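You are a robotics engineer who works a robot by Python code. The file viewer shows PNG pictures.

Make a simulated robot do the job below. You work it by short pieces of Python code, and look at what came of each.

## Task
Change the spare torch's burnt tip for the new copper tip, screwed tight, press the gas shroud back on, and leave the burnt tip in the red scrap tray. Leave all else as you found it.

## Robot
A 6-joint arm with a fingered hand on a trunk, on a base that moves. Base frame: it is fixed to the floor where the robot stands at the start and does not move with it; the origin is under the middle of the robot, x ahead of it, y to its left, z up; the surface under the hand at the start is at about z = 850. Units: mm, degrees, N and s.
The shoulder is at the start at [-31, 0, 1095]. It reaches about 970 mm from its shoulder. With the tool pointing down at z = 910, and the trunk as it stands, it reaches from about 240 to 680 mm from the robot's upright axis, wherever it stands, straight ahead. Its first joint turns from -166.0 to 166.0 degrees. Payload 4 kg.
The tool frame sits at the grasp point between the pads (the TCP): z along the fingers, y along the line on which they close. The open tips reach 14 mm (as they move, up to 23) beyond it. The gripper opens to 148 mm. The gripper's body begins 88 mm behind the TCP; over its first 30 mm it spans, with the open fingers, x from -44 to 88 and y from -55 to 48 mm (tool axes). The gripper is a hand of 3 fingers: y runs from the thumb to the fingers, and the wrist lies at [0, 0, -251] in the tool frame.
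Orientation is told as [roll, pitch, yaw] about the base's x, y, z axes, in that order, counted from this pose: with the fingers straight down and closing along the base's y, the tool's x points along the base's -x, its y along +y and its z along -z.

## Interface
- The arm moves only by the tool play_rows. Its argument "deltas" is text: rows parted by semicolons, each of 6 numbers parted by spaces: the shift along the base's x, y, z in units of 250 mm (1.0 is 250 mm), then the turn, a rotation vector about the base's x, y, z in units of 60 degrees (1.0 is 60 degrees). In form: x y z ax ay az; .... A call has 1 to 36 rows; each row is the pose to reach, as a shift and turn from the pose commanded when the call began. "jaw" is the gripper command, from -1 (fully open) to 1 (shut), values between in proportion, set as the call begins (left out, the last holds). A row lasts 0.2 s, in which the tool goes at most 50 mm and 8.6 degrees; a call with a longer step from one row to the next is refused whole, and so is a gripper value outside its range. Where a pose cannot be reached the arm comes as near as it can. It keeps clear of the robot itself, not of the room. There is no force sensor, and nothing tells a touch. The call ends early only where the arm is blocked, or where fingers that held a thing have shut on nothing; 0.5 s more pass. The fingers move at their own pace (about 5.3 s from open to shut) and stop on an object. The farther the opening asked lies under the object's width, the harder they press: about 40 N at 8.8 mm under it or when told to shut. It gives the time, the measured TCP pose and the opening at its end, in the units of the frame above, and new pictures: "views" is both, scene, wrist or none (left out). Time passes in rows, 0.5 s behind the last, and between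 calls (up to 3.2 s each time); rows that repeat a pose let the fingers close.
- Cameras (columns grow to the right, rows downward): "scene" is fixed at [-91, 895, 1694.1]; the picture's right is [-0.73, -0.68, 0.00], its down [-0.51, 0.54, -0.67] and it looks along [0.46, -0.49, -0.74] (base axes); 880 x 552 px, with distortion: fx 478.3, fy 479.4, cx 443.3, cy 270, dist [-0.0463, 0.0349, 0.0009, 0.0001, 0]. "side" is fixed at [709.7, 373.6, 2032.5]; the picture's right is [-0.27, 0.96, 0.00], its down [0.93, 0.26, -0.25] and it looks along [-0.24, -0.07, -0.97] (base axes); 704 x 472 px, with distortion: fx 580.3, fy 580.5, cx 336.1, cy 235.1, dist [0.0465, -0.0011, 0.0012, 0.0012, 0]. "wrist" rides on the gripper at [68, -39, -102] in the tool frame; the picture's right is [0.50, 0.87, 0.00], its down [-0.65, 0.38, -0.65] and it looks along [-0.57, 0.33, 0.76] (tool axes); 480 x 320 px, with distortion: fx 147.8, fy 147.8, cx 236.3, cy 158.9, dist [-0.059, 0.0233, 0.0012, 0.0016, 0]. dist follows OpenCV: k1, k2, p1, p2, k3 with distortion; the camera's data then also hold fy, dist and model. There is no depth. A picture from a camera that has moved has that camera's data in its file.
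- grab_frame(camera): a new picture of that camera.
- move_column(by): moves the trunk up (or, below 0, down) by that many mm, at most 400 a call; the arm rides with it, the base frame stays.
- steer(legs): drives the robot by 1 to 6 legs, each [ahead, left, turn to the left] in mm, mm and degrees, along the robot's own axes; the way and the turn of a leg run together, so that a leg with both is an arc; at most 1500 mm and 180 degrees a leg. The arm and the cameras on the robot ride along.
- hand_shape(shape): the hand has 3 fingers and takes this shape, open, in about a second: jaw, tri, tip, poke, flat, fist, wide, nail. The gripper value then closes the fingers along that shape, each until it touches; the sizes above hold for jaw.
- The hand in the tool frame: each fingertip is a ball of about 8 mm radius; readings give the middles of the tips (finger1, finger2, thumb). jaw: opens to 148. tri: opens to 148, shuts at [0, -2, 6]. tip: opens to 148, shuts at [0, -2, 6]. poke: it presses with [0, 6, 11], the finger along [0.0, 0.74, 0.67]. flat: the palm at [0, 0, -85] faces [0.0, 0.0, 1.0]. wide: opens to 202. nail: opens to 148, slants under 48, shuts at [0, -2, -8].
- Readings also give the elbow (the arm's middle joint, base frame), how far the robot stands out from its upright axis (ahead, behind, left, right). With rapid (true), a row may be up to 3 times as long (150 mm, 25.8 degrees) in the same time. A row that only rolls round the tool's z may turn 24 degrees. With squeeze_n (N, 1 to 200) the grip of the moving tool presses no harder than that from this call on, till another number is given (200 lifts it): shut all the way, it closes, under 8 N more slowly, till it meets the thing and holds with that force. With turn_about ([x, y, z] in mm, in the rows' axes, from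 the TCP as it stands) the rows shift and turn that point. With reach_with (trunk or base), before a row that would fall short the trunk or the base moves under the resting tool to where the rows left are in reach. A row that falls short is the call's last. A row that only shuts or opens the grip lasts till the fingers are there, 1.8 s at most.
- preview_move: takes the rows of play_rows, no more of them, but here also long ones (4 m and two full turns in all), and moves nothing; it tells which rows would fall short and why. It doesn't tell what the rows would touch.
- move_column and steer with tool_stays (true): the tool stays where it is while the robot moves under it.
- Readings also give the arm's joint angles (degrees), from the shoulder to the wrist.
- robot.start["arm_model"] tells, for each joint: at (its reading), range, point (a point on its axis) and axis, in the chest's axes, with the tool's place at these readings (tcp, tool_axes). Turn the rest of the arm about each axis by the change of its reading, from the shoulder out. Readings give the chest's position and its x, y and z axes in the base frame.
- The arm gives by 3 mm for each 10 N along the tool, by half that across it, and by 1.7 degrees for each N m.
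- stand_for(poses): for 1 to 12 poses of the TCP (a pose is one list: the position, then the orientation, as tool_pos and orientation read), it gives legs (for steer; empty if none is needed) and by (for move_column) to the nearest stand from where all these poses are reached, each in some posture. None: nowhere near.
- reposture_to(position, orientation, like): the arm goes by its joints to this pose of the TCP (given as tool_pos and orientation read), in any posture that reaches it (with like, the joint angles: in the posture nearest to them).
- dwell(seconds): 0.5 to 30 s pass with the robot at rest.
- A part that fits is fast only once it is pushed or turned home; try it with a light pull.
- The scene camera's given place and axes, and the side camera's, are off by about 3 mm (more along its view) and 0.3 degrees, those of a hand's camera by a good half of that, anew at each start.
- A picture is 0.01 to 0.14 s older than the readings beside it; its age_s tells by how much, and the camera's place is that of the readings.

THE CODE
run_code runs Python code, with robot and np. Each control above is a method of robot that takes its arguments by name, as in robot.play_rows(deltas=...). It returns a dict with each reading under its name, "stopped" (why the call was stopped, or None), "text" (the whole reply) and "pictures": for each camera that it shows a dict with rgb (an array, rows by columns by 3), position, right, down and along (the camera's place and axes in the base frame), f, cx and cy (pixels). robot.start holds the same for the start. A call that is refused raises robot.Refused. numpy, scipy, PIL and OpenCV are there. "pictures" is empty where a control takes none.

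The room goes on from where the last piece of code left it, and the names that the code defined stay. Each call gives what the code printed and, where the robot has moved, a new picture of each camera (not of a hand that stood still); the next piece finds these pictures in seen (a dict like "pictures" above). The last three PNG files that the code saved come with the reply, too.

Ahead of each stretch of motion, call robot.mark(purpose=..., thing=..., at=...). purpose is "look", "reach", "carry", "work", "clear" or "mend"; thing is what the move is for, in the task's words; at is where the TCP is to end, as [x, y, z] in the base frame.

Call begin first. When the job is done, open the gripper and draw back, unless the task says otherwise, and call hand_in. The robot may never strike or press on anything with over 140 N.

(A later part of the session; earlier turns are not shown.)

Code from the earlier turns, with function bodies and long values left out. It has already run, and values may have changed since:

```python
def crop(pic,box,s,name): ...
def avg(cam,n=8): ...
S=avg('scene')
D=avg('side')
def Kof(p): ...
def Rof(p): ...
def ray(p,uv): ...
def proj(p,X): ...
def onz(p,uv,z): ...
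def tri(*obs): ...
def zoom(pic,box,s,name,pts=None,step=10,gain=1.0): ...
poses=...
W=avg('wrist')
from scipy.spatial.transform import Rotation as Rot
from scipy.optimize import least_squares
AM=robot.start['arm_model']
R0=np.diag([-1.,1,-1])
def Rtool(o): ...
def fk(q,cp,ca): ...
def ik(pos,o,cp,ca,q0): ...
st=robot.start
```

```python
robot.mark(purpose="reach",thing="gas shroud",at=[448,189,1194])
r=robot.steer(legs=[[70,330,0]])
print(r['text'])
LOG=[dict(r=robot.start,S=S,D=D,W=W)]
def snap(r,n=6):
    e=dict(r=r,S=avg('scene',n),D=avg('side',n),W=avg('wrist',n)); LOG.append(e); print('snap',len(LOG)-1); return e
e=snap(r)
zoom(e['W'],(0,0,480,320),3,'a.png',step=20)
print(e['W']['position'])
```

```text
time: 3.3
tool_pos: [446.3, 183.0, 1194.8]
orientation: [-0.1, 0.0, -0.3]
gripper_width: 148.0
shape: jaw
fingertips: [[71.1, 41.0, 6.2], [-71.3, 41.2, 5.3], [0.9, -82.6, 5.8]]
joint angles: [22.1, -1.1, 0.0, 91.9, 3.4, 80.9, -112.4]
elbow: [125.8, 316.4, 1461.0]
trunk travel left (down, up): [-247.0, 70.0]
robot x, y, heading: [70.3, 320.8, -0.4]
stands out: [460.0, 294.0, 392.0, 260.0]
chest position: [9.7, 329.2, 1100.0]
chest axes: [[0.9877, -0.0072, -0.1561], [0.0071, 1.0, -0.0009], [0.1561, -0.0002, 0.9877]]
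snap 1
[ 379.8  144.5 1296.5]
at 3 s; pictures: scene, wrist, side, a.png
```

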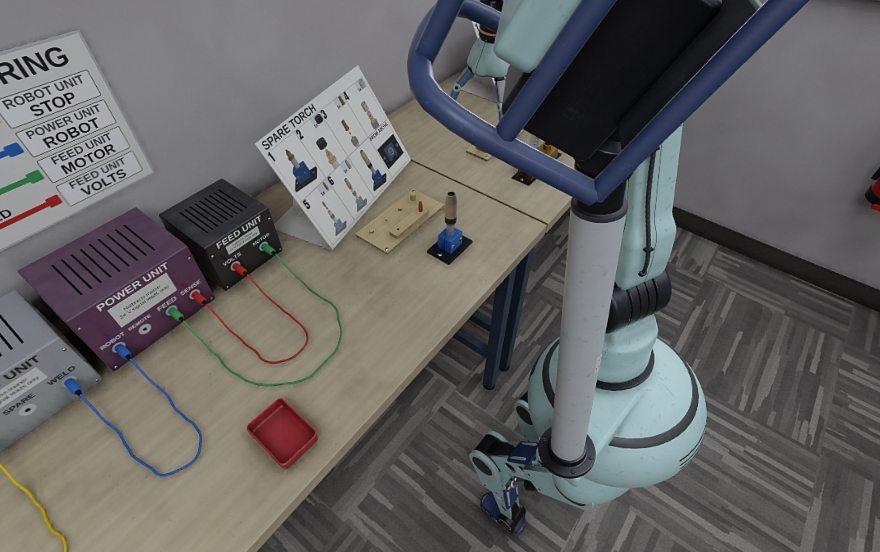

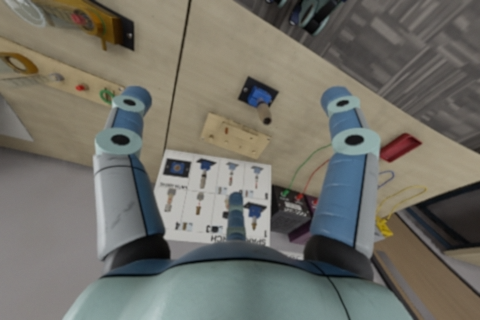

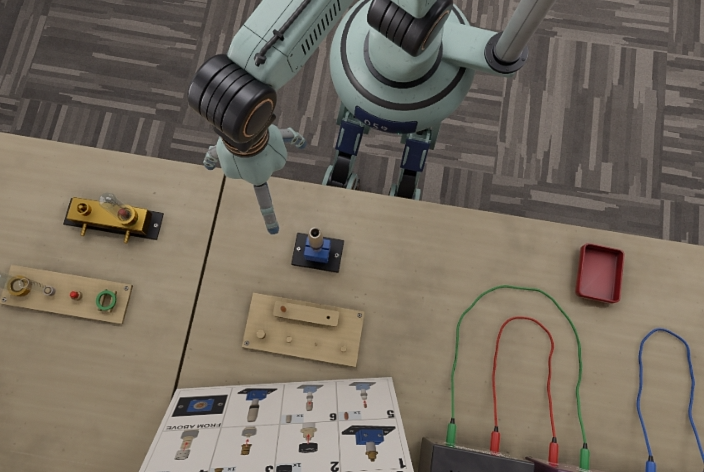

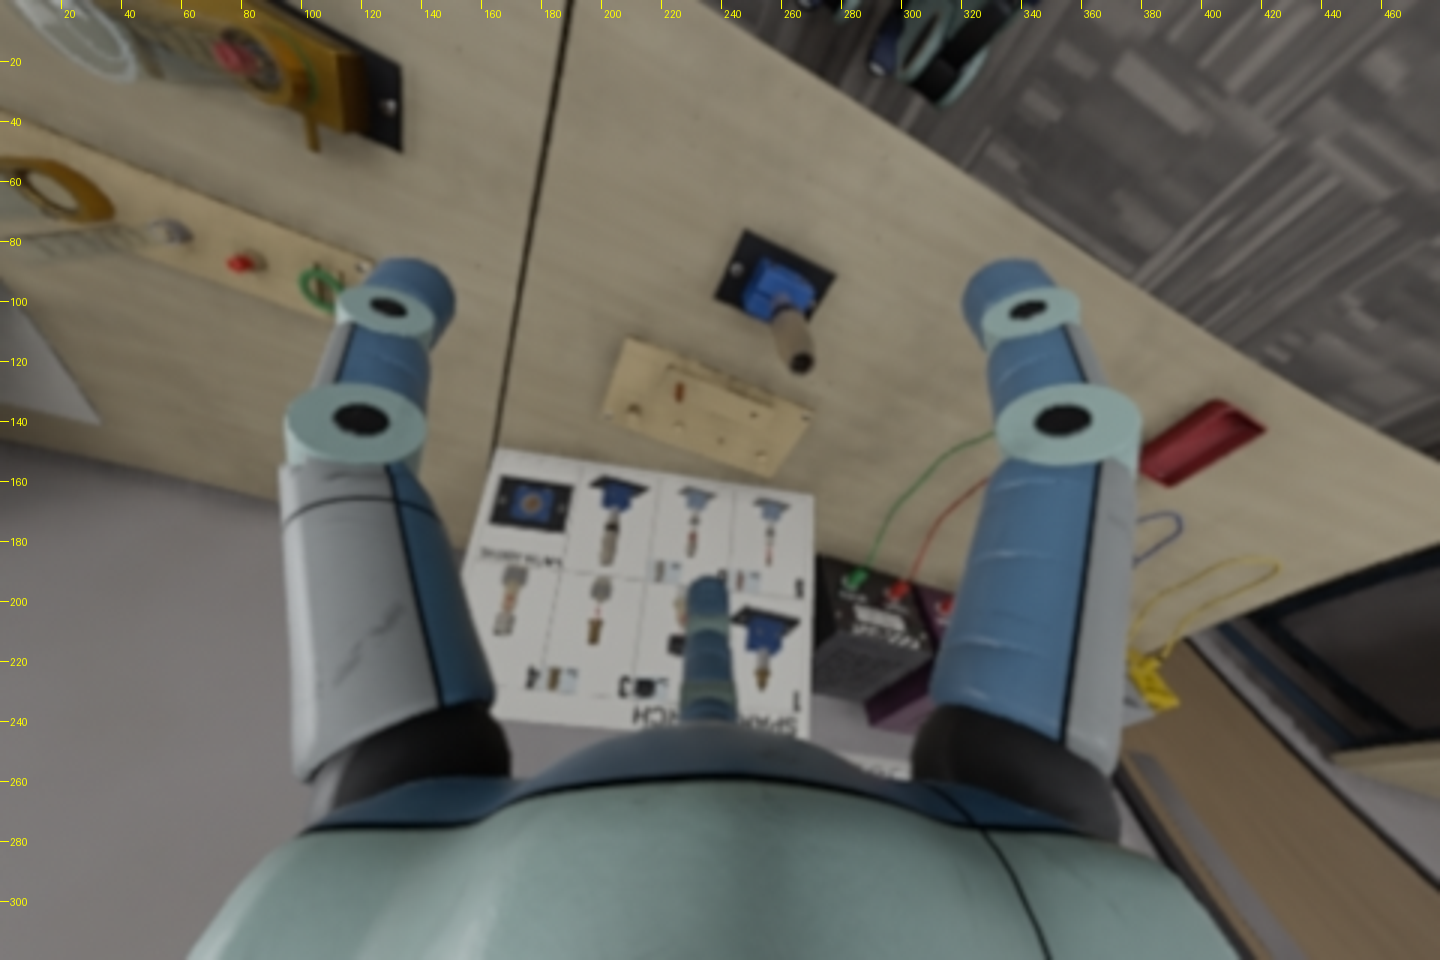

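```python
def info(e):
    r=e['r'];W=e['W']
    p,R=fk(r['joint angles'],np.array(r['chest position']),r['chest axes'])
    Rt=Rtool(r['orientation'])
    print('read',r['tool_pos'],r['orientation'],'fk',p,Rot.from_matrix(R@R0).as_euler('xyz',degrees=True))
    print(' cam in tool(read)',Rt.T@(W['position']-r['tool_pos']),' (fk)',R.T@(W['position']-p))
    print(' cam axes in tool',(Rof(W)@R).round(4).tolist())
for e in LOG: info(e)
for i in range(3):
    w=robot.grab_frame(camera='wrist')['pictures']['wrist']; print(w['position'],w['along'].tolist())
print(seen['wrist']['position'])
zoom(LOG[1]['W'],(195,70,290,165),11,'a.png')
print(tri((LOG[1]['W'],(266.5,120.3)),(S,(450.6,193.3))),tri((LOG[1]['W'],(266.5,120.3)),(D,(314.4,232.2))))
```

```text
read [378.0, -141.4, 1193.6] [-0.1, -0.1, 0.0] fk [ 377.36 -142.49 1194.08] [-0.01  0.01  0.01]
 cam in tool(read) [  68.42  -40.18 -102.25]  (fk) [  67.98  -38.91 -101.7 ]
 cam axes in tool [[0.4981, 0.8671, 0.0006], [-0.6563, 0.3775, -0.6532], [-0.5666, 0.325, 0.7571]]
read [446.3, 183.0, 1194.8] [-0.1, 0.0, -0.3] fk [ 446.96  184.37 1193.5 ] [-0.06  0.01 -0.4 ]
 cam in tool(read) [  66.3   -39.03 -101.63]  (fk) [  66.89  -40.44 -102.94]
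 cam axes in tool [[0.4999, 0.8661, 0.0017], [-0.6541, 0.3788, -0.6546], [-0.5676, 0.3261, 0.7559]]
[ 379.8  144.5 1296.5] [0.5697, 0.3214, -0.7564]
[ 379.8  144.5 1296.5] [0.5697, 0.3214, -0.7564]
[ 379.8  144.5 1296.5] [0.5697, 0.3214, -0.7564]
[ 379.8  144.5 1296.5]
(array([ 471.3,  266.1, 1018.8]), [np.float64(3.2), np.float64(3.2)]) (array([ 465.7,  263.6, 1023.4]), [np.float64(1.4), np.float64(1.4)])
at 3 s; pictures: a.png
```

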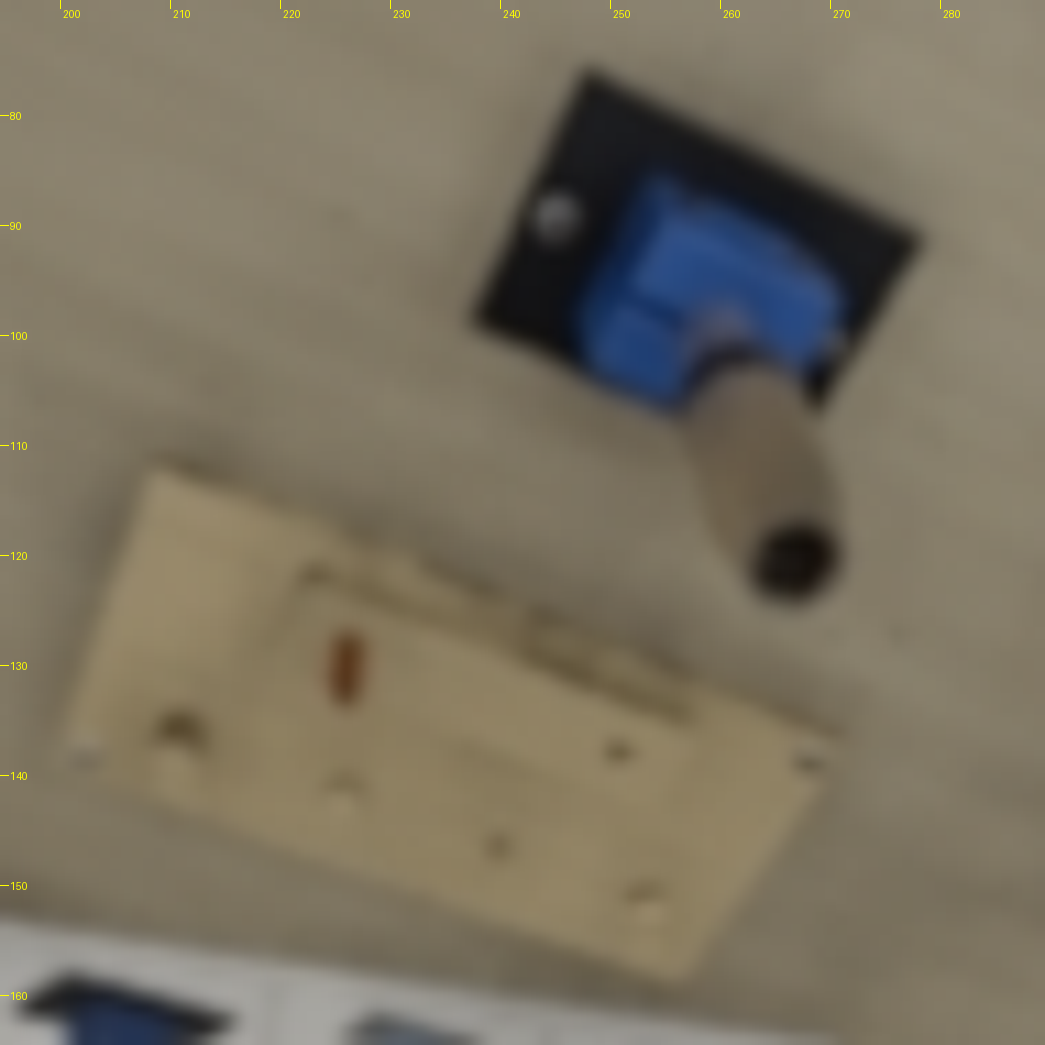

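```python
CT=np.array([67.98,-38.91,-101.7])
u_,s_,v_=np.linalg.svd(np.array([[0.4981, 0.8671, 0.0006], [-0.6563, 0.3775, -0.6532], [-0.5666, 0.325, 0.7571]]));CR=u_@v_
def toolpose(W):
    R=Rof(W).T@CR; return W['position']-R@CT,R
def eul(R): return Rot.from_matrix(R@R0).as_euler('xyz',degrees=True)
p,R=toolpose(LOG[1]['W']);print(p,eul(R))
CMD=dict(p=np.array([447.4,183.3,1194.4]),yaw=-0.4)
def jaw(w): return float(np.clip(1-w/74,-1,1))
def play(path,**kw):
    rows=[]
    for q in path:
        d=(np.array(q[:3])-CMD['p'])/250; rows.append('%.5f %.5f %.5f 0 0 %.5f'%(*d,(q[3]-CMD['yaw'])/60))
    if kw.pop('preview',False):
        print(robot.preview_move(deltas='; '.join(rows))['text']);return
    r=robot.play_rows(deltas='; '.join(rows),**kw)
    CMD['p']=np.array(path[-1][:3],float);CMD['yaw']=float(path[-1][3])
    print('t',r['time'],'cmd',CMD['p'],CMD['yaw'],'read',r['tool_pos'],r['orientation'],'w',r['gripper_width'],'j7',r['joint angles'][6],'tips',r['fingertips'])
    if r['stopped']: print('STOPPED',r['text'])
    return r
def line(p,yaw=None,v=35,w=8.3,start=None,nmin=2):
    a=np.r_[CMD['p'],CMD['yaw']] if start is None else np.array(start,float)
    b=np.r_[p,a[3] if yaw is None else yaw]
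    L=np.linalg.norm(b[:3]-a[:3]);A=abs(b[3]-a[3])
    for n in range(nmin,80):
        ws=np.ones(n)
        if n>2: ws[0]=ws[-1]=.5
        ws/=ws.sum()
        if ws.max()*L<=v and ws.max()*A<=w: break
    return [a+(b-a)*s for s in np.cumsum(ws)]
def snap(r,n=6):
    e=dict(r=r,S=avg('scene',n),D=avg('side',n),W=avg('wrist',n),cmd=np.r_[CMD['p'],CMD['yaw']]); LOG.append(e)
    p,R=toolpose(e['W']); print('snap',len(LOG)-1,'tool by cam',p,eul(R),'chest',r['chest position']); return e
robot.mark(purpose="reach",thing="gas shroud",at=[467,265,992])
r=play(line([467,265,1048],-80),jaw=jaw(60))
e=snap(r)
zoom(e['W'],(140,40,340,220),6,'a.png')
zoom(e['S'],(380,110,520,270),7,'b.png')
```

```text
[ 448.17  182.97 1194.89] [-0.06 -0.11 -0.29]
t 6.0 cmd [ 467.  265. 1048.] -79.99999999999999 read [467.6, 264.8, 1046.9] [-0.3, -0.1, -80.2] w 60.7 j7 -19.5 tips [[32.9, 18.7, 6.1], [-33.4, 18.4, 6.5], [0.2, -39.0, 6.2]]
snap 2 tool by cam [ 467.14  263.27 1046.26] [ -0.27  -0.03 -80.12] chest [9.6, 327.0, 1100.0]
at 6 s; pictures: scene, wrist, side, a.png, b.png
```

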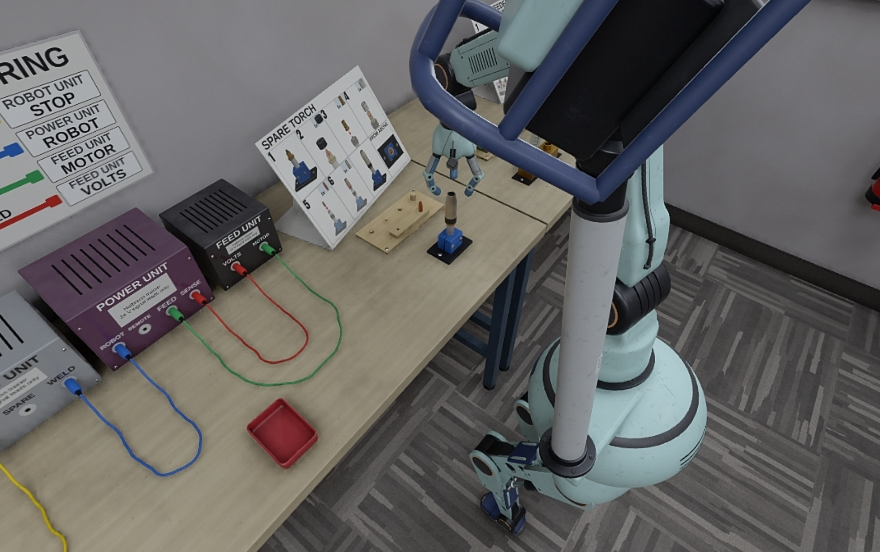

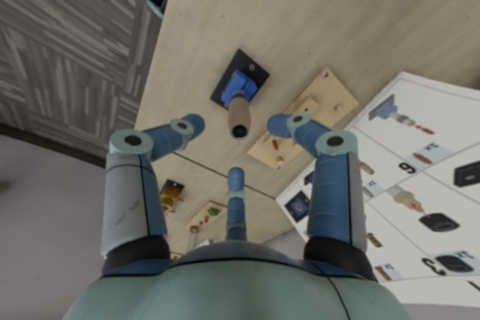

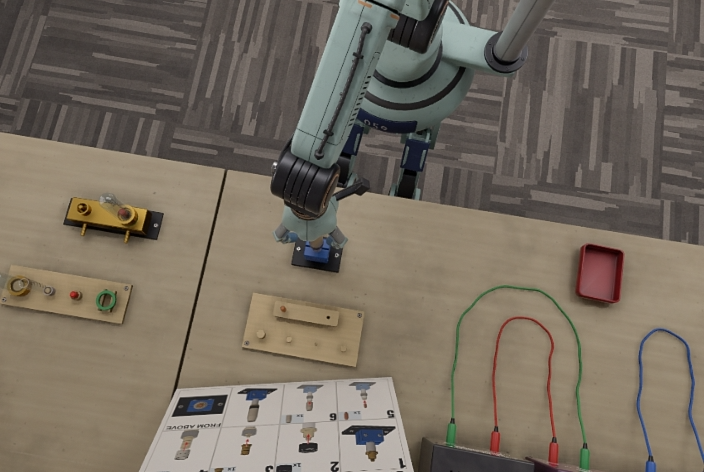

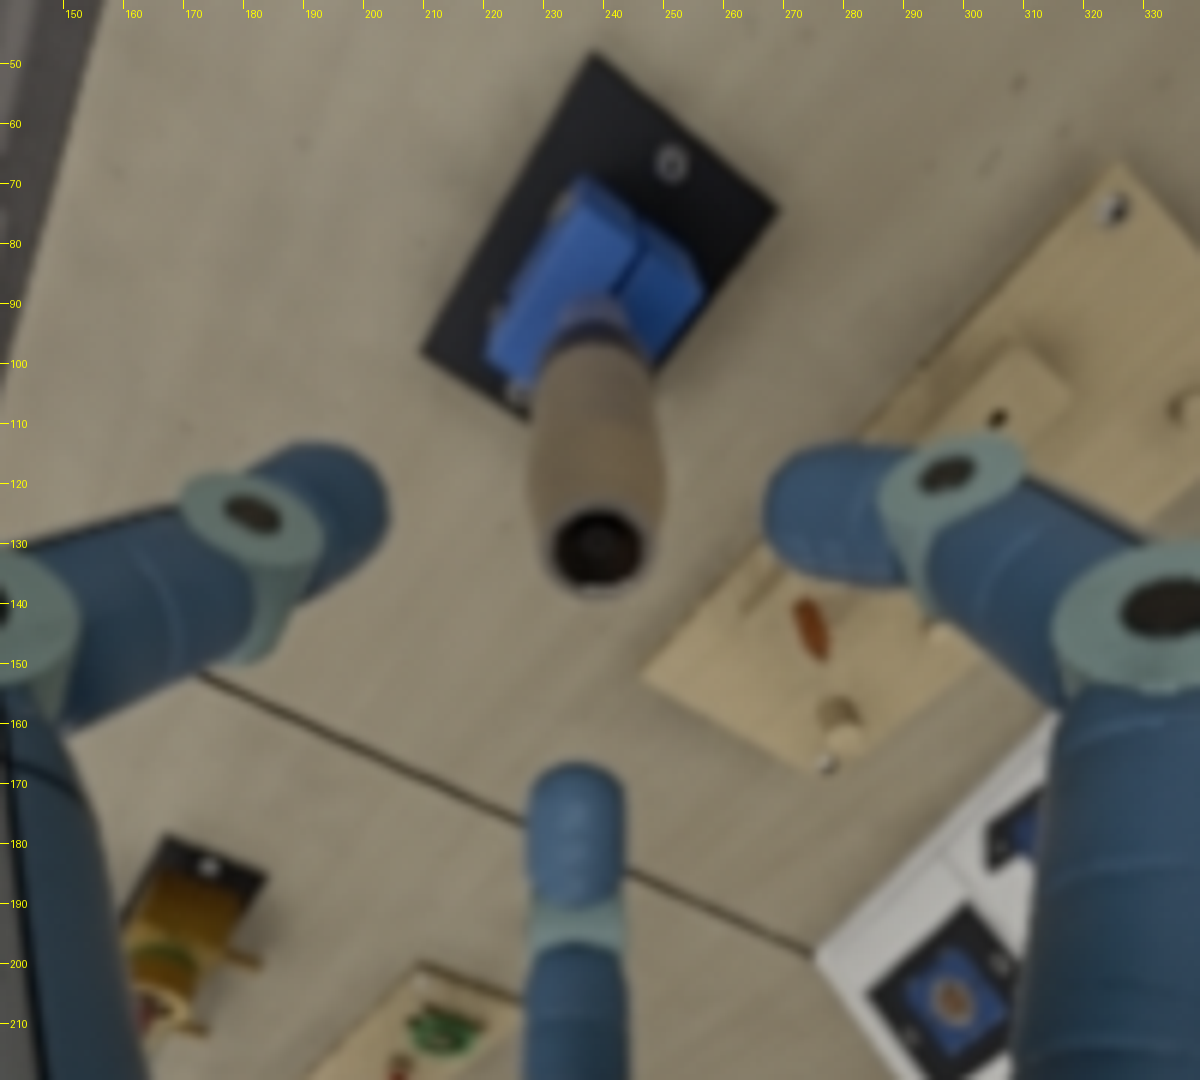

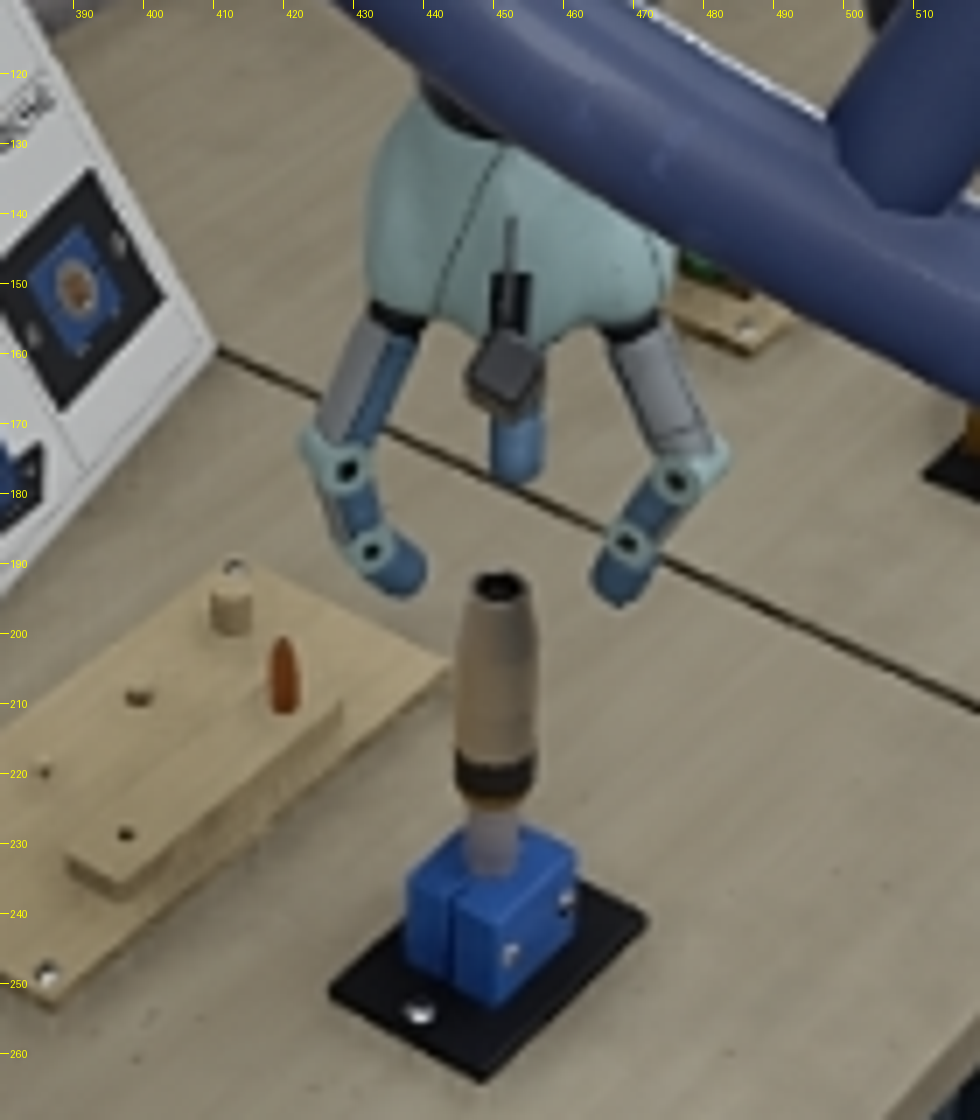

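```python
def toolcam(W,d=np.zeros(6)):
    c=dict(W);R=CR@Rot.from_rotvec(np.radians(d[3:])).as_matrix().T
    c['position']=CT+d[:3];c['right'],c['down'],c['along']=R;return c
def sph(c,X,rad,n=48):
    X=np.array(X,float);v=X-c['position'];L=np.linalg.norm(v);v/=L
    a=np.array(c['right'])-v*(v@c['right']);a/=np.linalg.norm(a);b=np.cross(v,a)
    t=np.linspace(0,2*np.pi,n,endpoint=False);rr=rad*L/np.sqrt(L*L-rad*rad)
    return proj(c,X+rr*(np.outer(np.cos(t),a)+np.outer(np.sin(t),b)))
def circ(c,X,rad,n=36):
    t=np.linspace(0,2*np.pi,n,endpoint=False)
    return proj(c,np.array(X,float)+rad*np.c_[np.cos(t),np.sin(t),0*t])
def ideal(rr): return [[rr*.866,rr*.5,6],[-rr*.866,rr*.5,6],[0,-rr,6]]
c=toolcam(e['W'])
zoom(e['W'],(180,100,300,190),10,'a.png',np.vstack([sph(c,t,8) for t in ideal(38.3)]),gain=1.3)
zoom(e['W'],(240,55,365,175),9,'b.png',gain=1.3)
zoom(LOG[1]['W'],(110,75,370,215),5,'c.png',np.vstack([sph(c,t,8) for t in ideal(82.2)]),gain=1.3)
print(tri((LOG[1]['W'],(266.7,120.7)),(LOG[2]['W'],(239.2,130.8))))
```

```text
(array([ 468.9,  266.6, 1015.7]), [np.float64(0.8), np.float64(0.8)])
at 6 s; pictures: a.png, b.png, c.png
```

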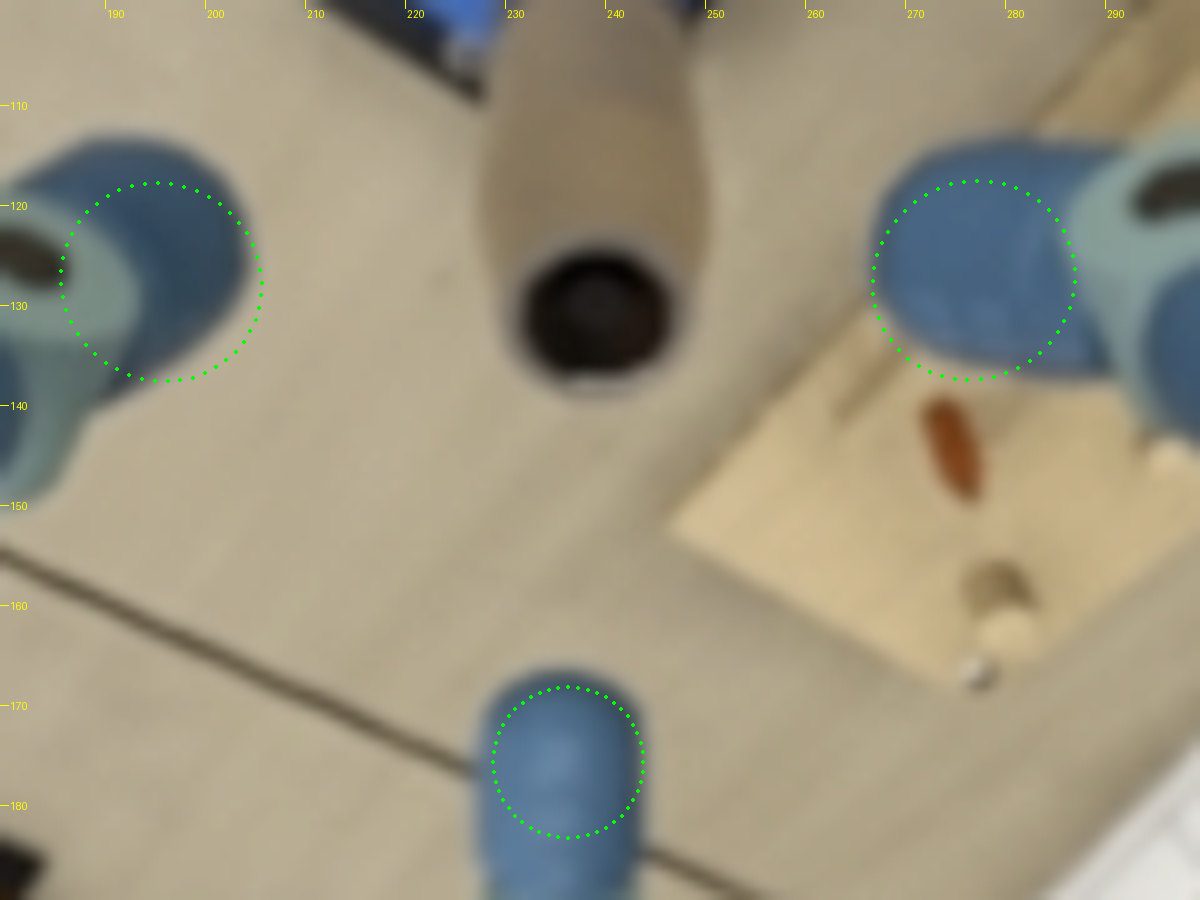

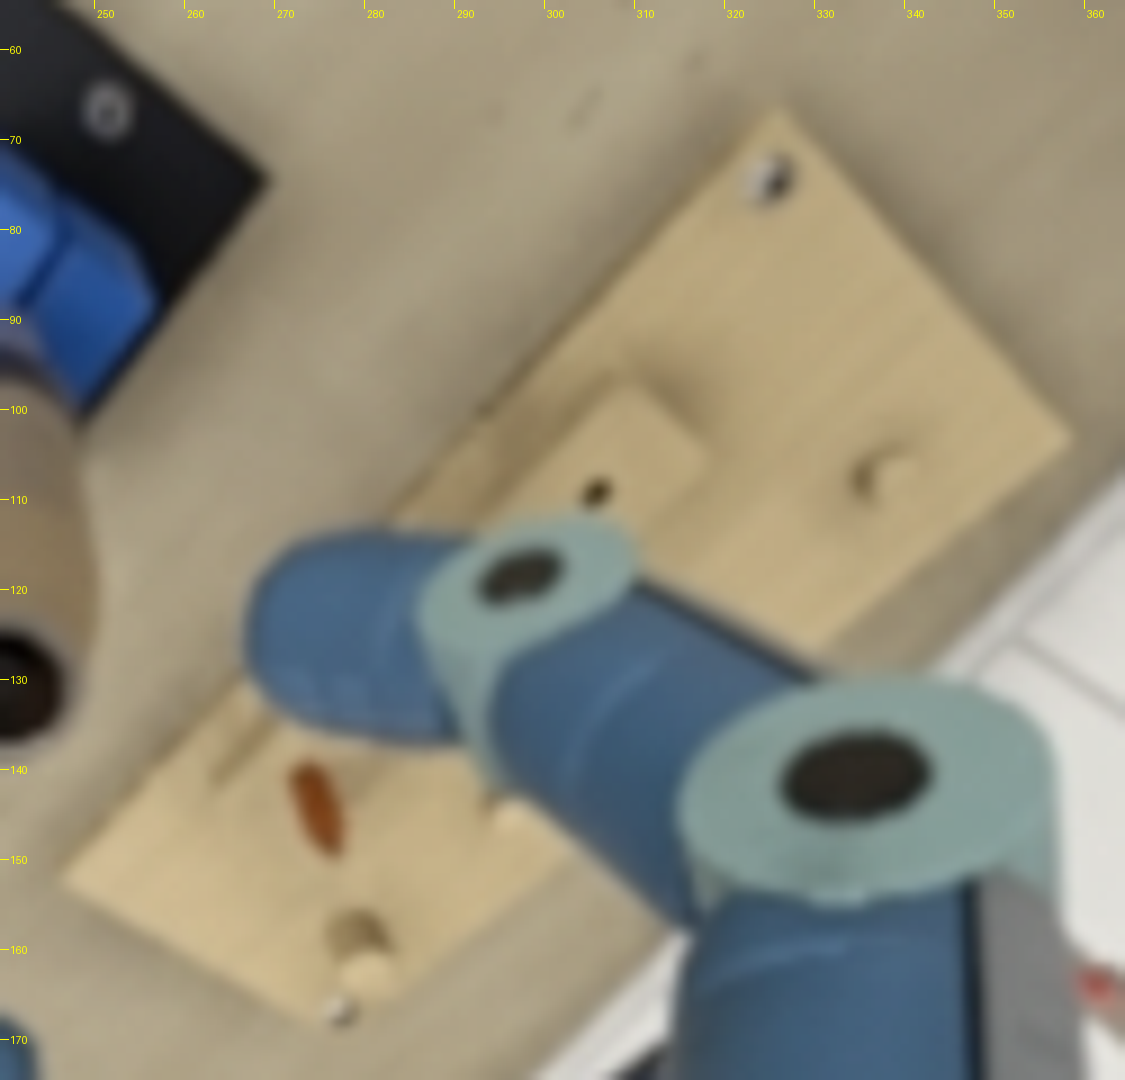

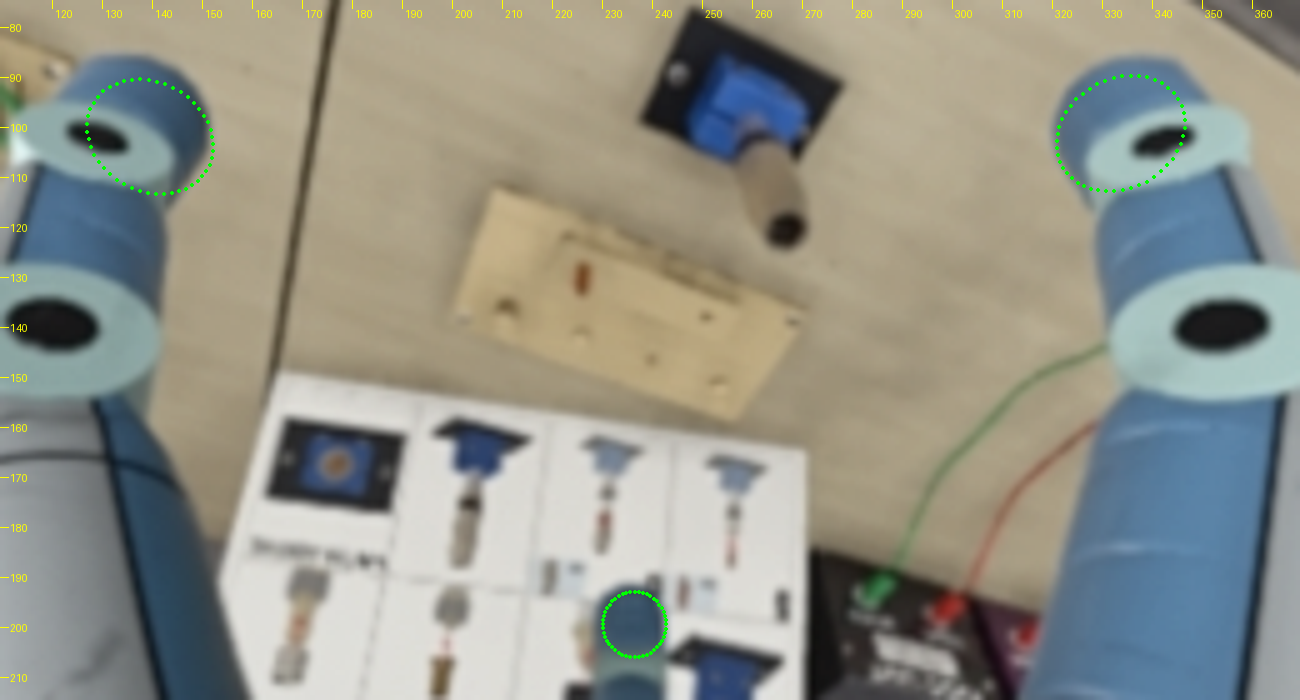

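```python
OBS=[]
def ob(cam,sig=0.4,**k):
    for n,uv in k.items(): OBS.append((cam,n,np.array(uv,float),sig))
ob('S',top=(450.6,193.3),sL=(439.5,253.7),hole=(397.5,228.7),bs1=(386.2,248.3),bs2=(413,190.8))
ob('S',.7,pA=(448.2,262.8),pB=(472.4,240.3),pC=(426.2,250.3),tip=(419.9,201.0),peg=(412.5,193.3),b1=(386.8,252.3),b2=(354.8,233.2),b3=(443.8,203.9))
ob('D',top=(314.4,232.2),sL=(336.3,254.6),sR=(298.1,248.2),hole=(327.7,316.9),bs1=(359.1,314.7),bs2=(246.2,342.6),peg=(260.1,333.2))
ob('D',.7,pA=(343.6,239.8),pB=(296.6,232.1),pC=(338.2,271.6),pD=(290.7,263.7),tip=(282,307.5),b1=(363.7,310.7),b2=(355.4,366.3),b3=(252.6,292),b4=(241.2,346.3))
ob(1,top=(266.7,120.7),sR=(245.1,89.1),hole=(250.7,137.8),bs1=(268.1,138.4),bs2=(202.2,138.1))
ob(1,.7,pA=(278.6,91.2),pB=(247.8,75.6),pD=(237.2,98.7),tip=(225.9,133.3),peg=(210.5,139.2),b2=(256.2,159),b3=(208.6,112))
ob(2,top=(239.2,130.8),sL=(251.5,66.7),hole=(305.8,109.2),bs1=(325.1,74.5),bs2=(277.2,166.7))
ob(2,.7,pA=(238.3,48),pB=(208.9,98),pC=(269.7,74.5),tip=(276.5,149),peg=(280.3,162.6),b1=(325.8,66),b2=(359,103),b3=(246,152.2))
# fingertip observations: (cam, snap, radius, finger index, uv, sigma)
FOB=[('W',2,38.3,2,(193.6,124.6),.5),('W',2,38.3,0,(277.5,124.7),.5),('W',2,38.3,1,(235.55,174.7),.5),
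     ('S',2,38.3,0,(436.6,191.3),.6),('S',2,38.3,2,(467.9,192.2),.6),('S',2,38.3,1,(453.3,175.2),.6),
     ('S',0,82.2,0,(618.6,89.9),.6),('S',0,82.2,1,(563.9,69.1),.6),('D',0,82.2,0,(119.4,53.6),.7),('D',0,82.2,1,(86.6,132.5),.7)]
def mk(c,pos,R):
    c=dict(c);c['position']=pos;c['right'],c['down'],c['along']=R;return c
def rv(d): return Rot.from_rotvec(np.radians(d)).as_matrix()
class BA:
    def cams(s,x):
        C={'S':mk(S,S['position']+x[0:3],Rof(S)@rv(x[3:6]).T),'D':mk(D,D['position']+x[6:9],Rof(D)@rv(x[9:12]).T)}
        C['T']=toolcam(W,x[12:18]);T={}
        for j,i in enumerate(s.sn):
            p,R=s.base[i];d=x[19+6*j:25+6*j];p=p+d[:3];R=rv(d[3:])@R;T[i]=(p,R)
            C[i]=mk(LOG[i]['W'],p+R@C['T']['position'],Rof(C['T'])@R.T)
        k=19+6*len(s.sn);X={n:x[k+3*j:k+3*j+3] for j,n in enumerate(s.names)}
        return C,T,X
    def res(s,x):
        C,T,X=s.cams(x);out=[]
        for c,n,uv,sg in s.obs: out.append((pj(C[c],X[n])-uv)/sg)
        for c,i,rr,k,uv,sg in FOB:
            t=np.array(ideal(rr+x[18])[k])
            out.append(((pj(C['T'],t) if c=='W' else pj(C[c],T[i][0]+T[i][1]@t))-uv)/sg)
        out.append(x[:19]/np.array([3,3,3,.3,.3,.3]*2+[1.8]*3+[.18]*3+[1]))
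        out.append(x[19:19+6*len(s.sn)]/np.tile([.55]*3+[.08]*3,len(s.sn)))
        for g in (['pA','pB','pC','pD'],['b1','b2','b3','b4'],['bs1','bs2'],['sL','sR']):
            z=np.array([X[n][2] for n in g if n in X]); out.append((z-z.mean())/.3)
        out.append(((X['sL']+X['sR'])/2-X['top'])[:2]/.3)
        out.append((sum(X[n] for n in ['pA','pB','pC','pD'])/4-X['top'])[:2]/.3)
        for a,b in VERT:
            if a in X and b in X: out.append((X[a]-X[b])[:2]/.2)
        return np.concatenate(out)
    def __init__(s):
        al=[o[1] for o in OBS]; s.names=[n for n in dict.fromkeys(al) if al.count(n)>1]
        s.obs=[o for o in OBS if o[1] in s.names]
        s.sn=sorted({o[0] for o in OBS if isinstance(o[0],int)}|{f[1] for f in FOB}); s.base={}
        for i in s.sn:
            p,R=toolpose(LOG[i]['W']);r=LOG[i]['r']
            s.base[i]=((p+r['tool_pos'])/2,Rot.from_matrix([R,Rtool(r['orientation'])]).mean().as_matrix())
        g=lambda c:S if c=='S' else D if c=='D' else LOG[c]['W']
        x0=np.r_[np.zeros(19+6*len(s.sn)),np.concatenate([tri(*[(g(o[0]),o[2]) for o in s.obs if o[1]==n])[0] for n in s.names])]
        sol=least_squares(s.res,x0,loss='soft_l1',f_scale=2);s.x=sol.x;s.C,s.T,s.X=s.cams(sol.x)
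        sd=np.sqrt(np.diag(np.linalg.inv(sol.jac.T@sol.jac)));k=19+6*len(s.sn)
        print('S',s.x[:6],'D',s.x[6:12],'W',s.x[12:19])
        for i in s.sn: print('snap',i,s.T[i][0],eul(s.T[i][1]),'cmd',LOG[i].get('cmd'))
        for j,n in enumerate(s.names): print(n,s.X[n],'+-',sd[k+3*j:k+3*j+3])
        rr=s.res(s.x)
        print('rms',np.sqrt(np.mean(rr[:2*len(s.obs)]**2)),[(o[0],o[1],rr[2*j:2*j+2]) for j,o in enumerate(s.obs) if np.abs(rr[2*j:2*j+2]).max()>2])
def pj(c,X):
    v=np.array([c['right'],c['down'],c['along']])@(np.array(X)-c['position']);x,y=v[0]/v[2],v[1]/v[2];k1,k2,p1,p2,_=c['dist'];r2=x*x+y*y;g=1+k1*r2+k2*r2*r2
    return np.array([c['f']*(x*g+2*p1*x*y+p2*(r2+2*x*x))+c['cx'],c['fy']*(y*g+p1*(r2+2*y*y)+2*p2*x*y)+c['cy']])
VERT=[]
B=BA()
t=B.X['top']
pts=lambda c:np.vstack([circ(c,t,9.5),circ(c,t-[0,0,20],12.5),circ(c,t-[0,0,62],12.5)])
zoom(S,(430,180,475,240),16,'a.png',pts(B.C['S']),gain=1.3)
zoom(e['W'],(210,80,270,145),14,'b.png',pts(B.C[2]),gain=1.3)
```

```text
S [ 0.71 -0.11  0.3  -0.14  0.38  0.02] D [ 1.34  0.66 -0.51  0.06 -0.23 -0.26] W [-1.26  0.71 -1.01 -0.24 -0.   -0.19  1.07]
snap 0 [ 377.6  -141.98 1193.86] [-0.05 -0.05  0.  ] cmd None
snap 1 [ 447.4   182.89 1194.79] [-0.08 -0.07 -0.31] cmd None
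snap 2 [ 467.22  264.14 1046.63] [ -0.25  -0.05 -80.1 ] cmd [ 467.  265. 1048.  -80.]
top [ 468.91  267.38 1019.54] +- [0.65 0.62 1.13]
sL [465.1  307.42 859.76] +- [0.79 0.75 1.89]
hole [594.04 324.61 871.37] +- [1.03 0.84 1.81]
bs1 [572.1  383.76 859.76] +- [1.01 0.85 1.69]
bs2 [684.2  181.74 859.72] +- [1.11 1.03 1.7 ]
pA [430.44 313.12 857.33] +- [0.94 0.92 1.83]
pB [439.36 214.98 857.31] +- [0.94 1.03 1.83]
pC [498.26 319.74 857.34] +- [1.07 0.99 1.84]
tip [602.79 235.25 902.2 ] +- [1.32 1.16 2.27]
peg [660.41 205.76 879.  ] +- [1.1  1.08 2.25]
b1 [561.46 391.26 859.39] +- [1.26 1.04 1.86]
b2 [671.25 402.31 859.41] +- [1.45 1.14 1.86]
b3 [584.61 163.72 859.4 ] +- [1.23 1.26 1.86]
sR [472.62 227.18 859.72] +- [0.83 0.81 1.92]
pD [507.54 221.5  857.32] +- [1.23 1.2  1.85]
rms 0.2976467645184075 []
at 6 s; pictures: a.png, b.png
```

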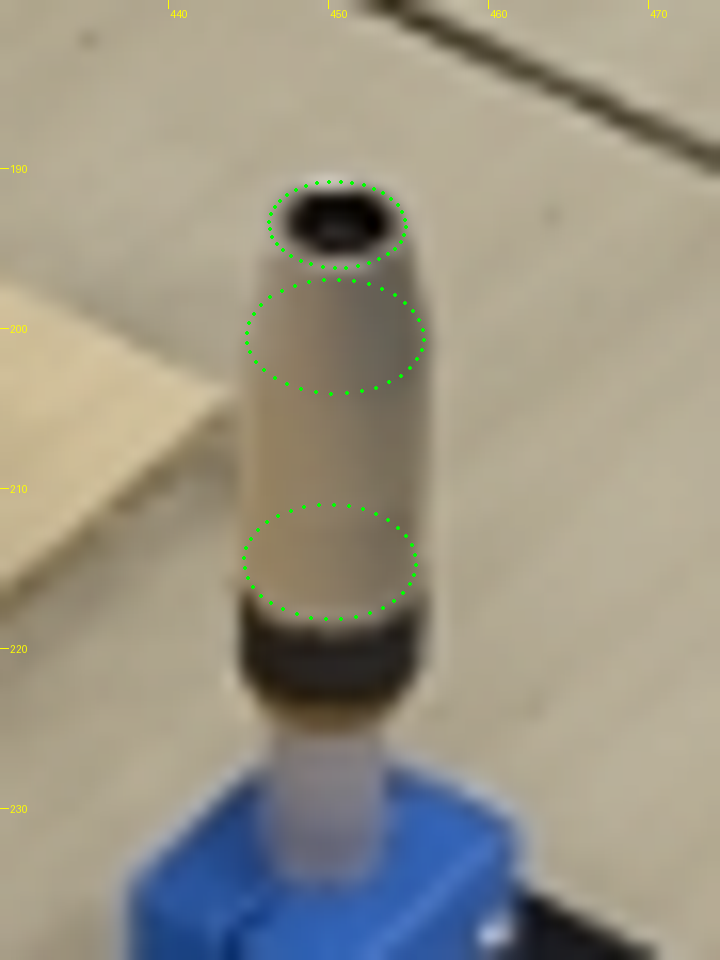

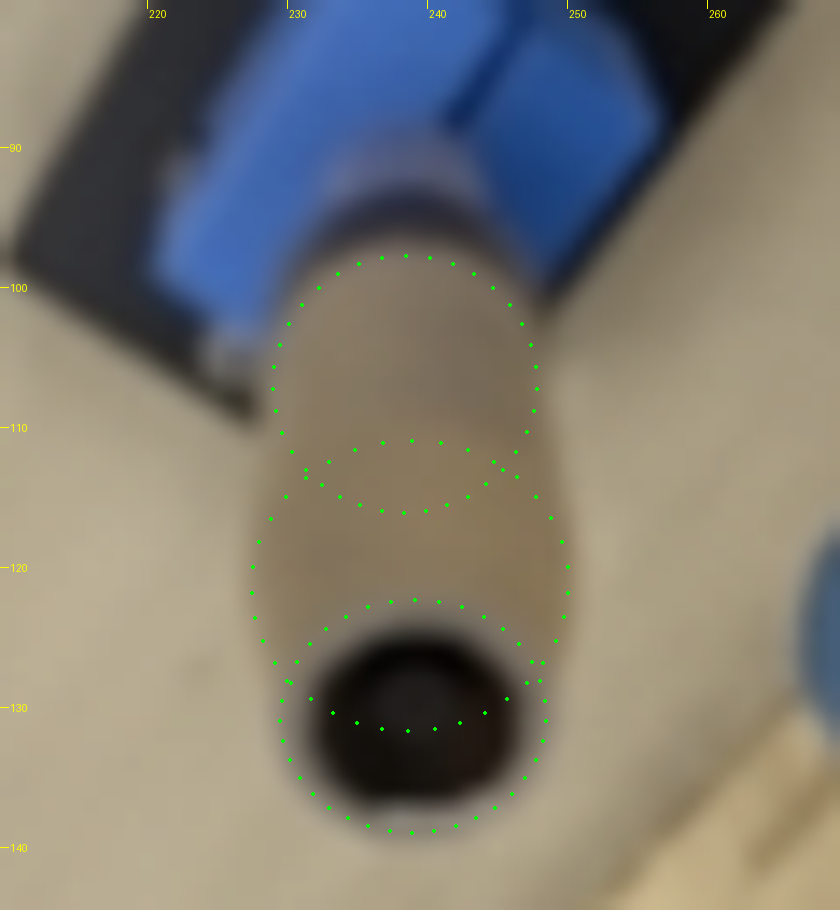

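```python
CMD['p']=np.array([467.2,264.2,1046.7])
AX=np.array([468.9,267.4])
robot.mark(purpose="reach",thing="gas shroud",at=[*AX,990])
r=play([[*AX,1036,-80],[*AX,1016,-80],[*AX,998,-80],[*AX,990,-80]],jaw=jaw(40))
e=snap(r)
def camnow(e):
    p,R=toolpose(e['W']);r=e['r'];p=(p+r['tool_pos'])/2;R=Rot.from_matrix([R,Rtool(r['orientation'])]).mean().as_matrix()
    return mk(e['W'],p+R@B.C['T']['position'],Rof(B.C['T'])@R.T)
c=B.C['T']
zoom(e['W'],(180,100,300,215),9,'a.png',np.vstack([circ(c,[0,0,-29.5],9.5),circ(c,[0,0,-8],13.2),circ(c,[0,0,33.5],13.2)]),gain=1.3)
zoom(e['W'],(180,40,400,215),6,'b.png',proj(camnow(e),list(B.X.values())),gain=1.3)
```

```text
t 7.2 cmd [468.9 267.4 990. ] -80.0 read [467.4, 267.8, 990.0] [-0.2, 0.0, -80.1] w 40.2 j7 -19.1 tips [[23.9, 14.1, 6.3], [-23.8, 14.4, 5.7], [0.2, -28.3, 5.9]]
snap 3 tool by cam [469.08 266.28 990.41] [ -0.23  -0.05 -79.96] chest [9.5, 326.9, 1100.0]
at 7 s; pictures: scene, wrist, side, a.png, b.png
```

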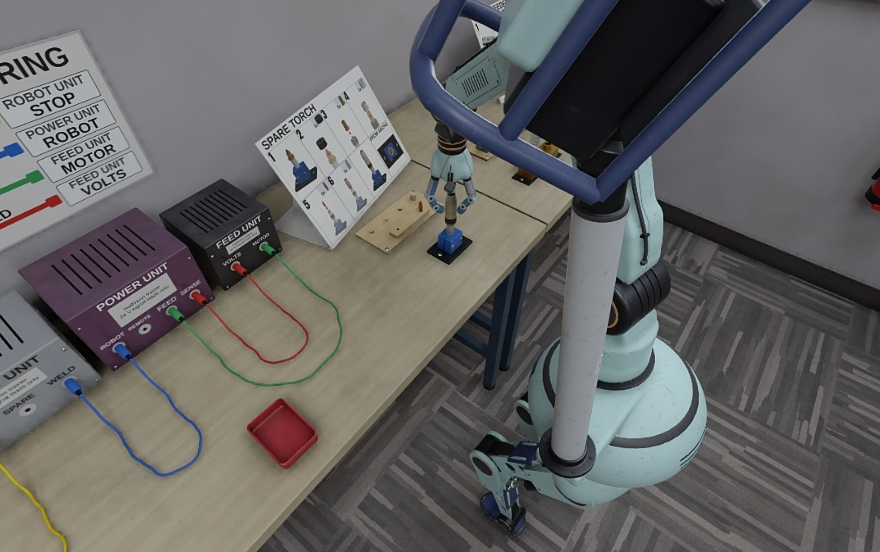

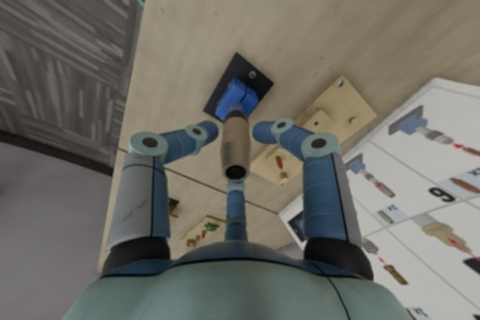

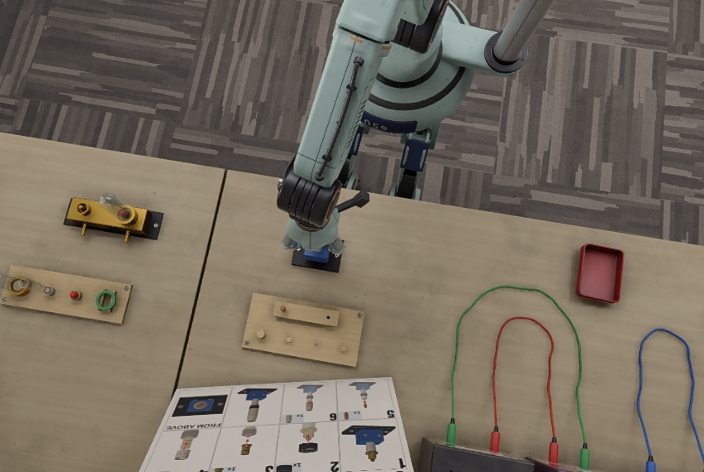

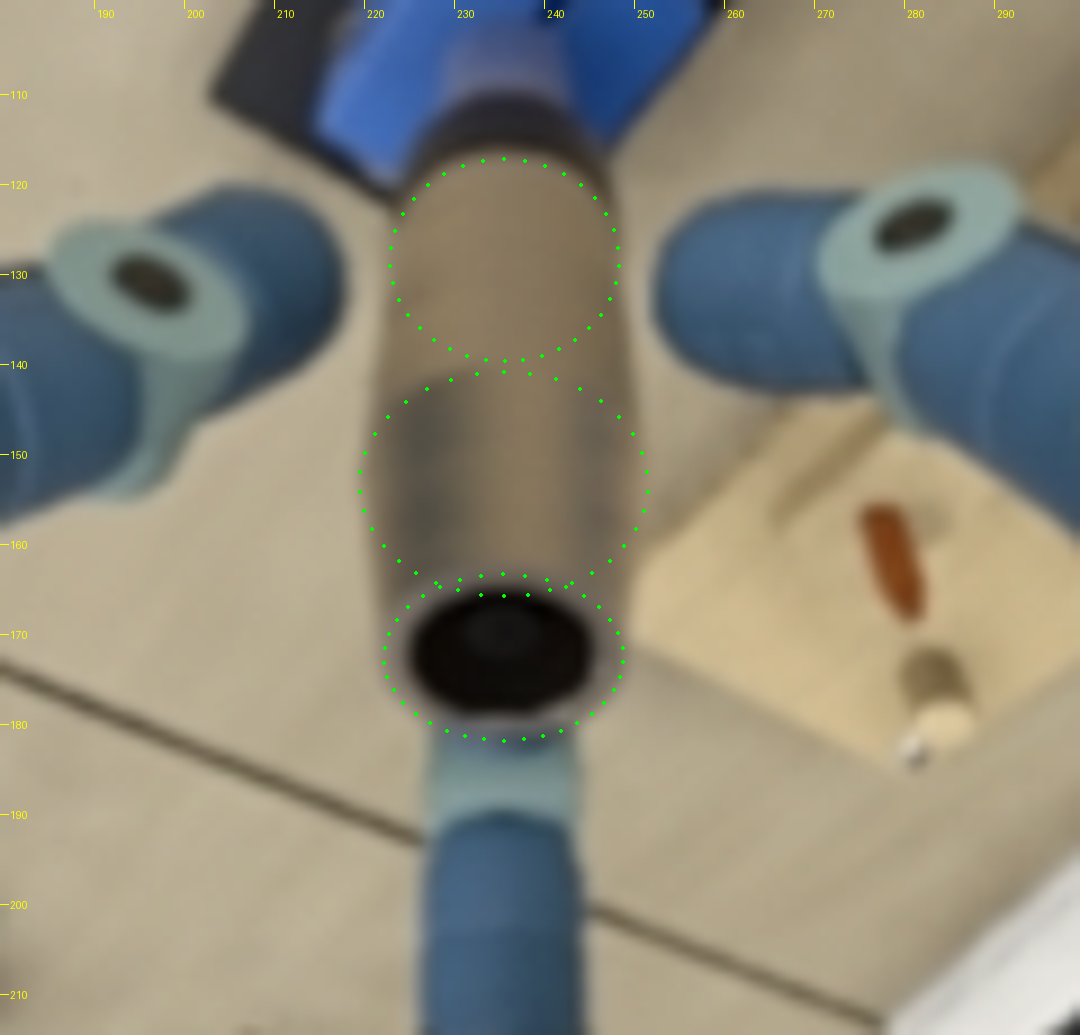

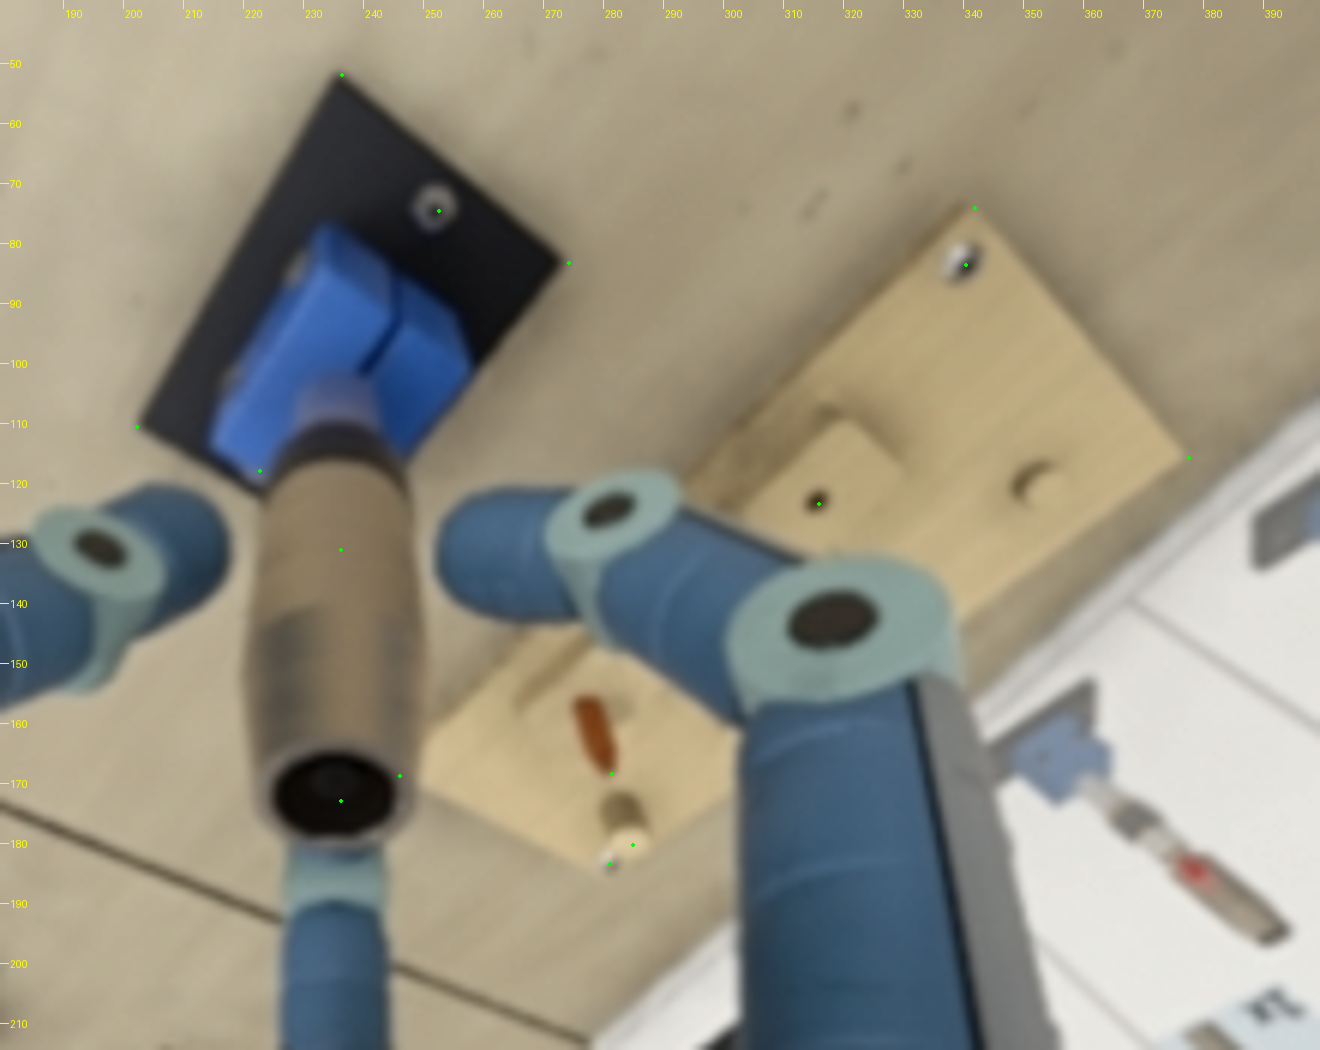

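```python
ob(3,top=(235.1,171.9),sL=(251.9,73.9),hole=(315.7,123.0),bs1=(339.7,83.1),bs2=(280.9,183.1))
ob(3,.7,pA=(235.9,51.2),pB=(202.1,110.2),pC=(273.7,82.8),tip=(281.1,167.9),peg=(284.6,179.9),b1=(341.3,73.6),b2=(377.3,115.4))
def here(): return [np.r_[CMD['p'],CMD['yaw']]]
r=play(here(),jaw=1,squeeze_n=40)
e=snap(r)
SH=lambda dz=0:np.vstack([circ(B.C['T'],[0,0,-29.5+dz],9.5),circ(B.C['T'],[0,0,-8+dz],13.0),circ(B.C['T'],[0,0,34.5+dz],13.0)])
zoom(e['W'],(180,100,300,215),9,'a.png',SH(),gain=1.3)
```

```text
t 8.7 cmd [468.9 267.4 990. ] -80.0 read [467.2, 266.9, 989.4] [-0.2, 0.0, -80.1] w 21.5 j7 -19.1 tips [[15.2, 9.3, 4.5], [-15.8, 7.8, 5.1], [0.2, -16.1, 6.0]]
snap 4 tool by cam [468.93 267.35 989.1 ] [ -0.22  -0.04 -80.02] chest [9.3, 327.0, 1100.0]
at 9 s; pictures: scene, wrist, side, a.png
```

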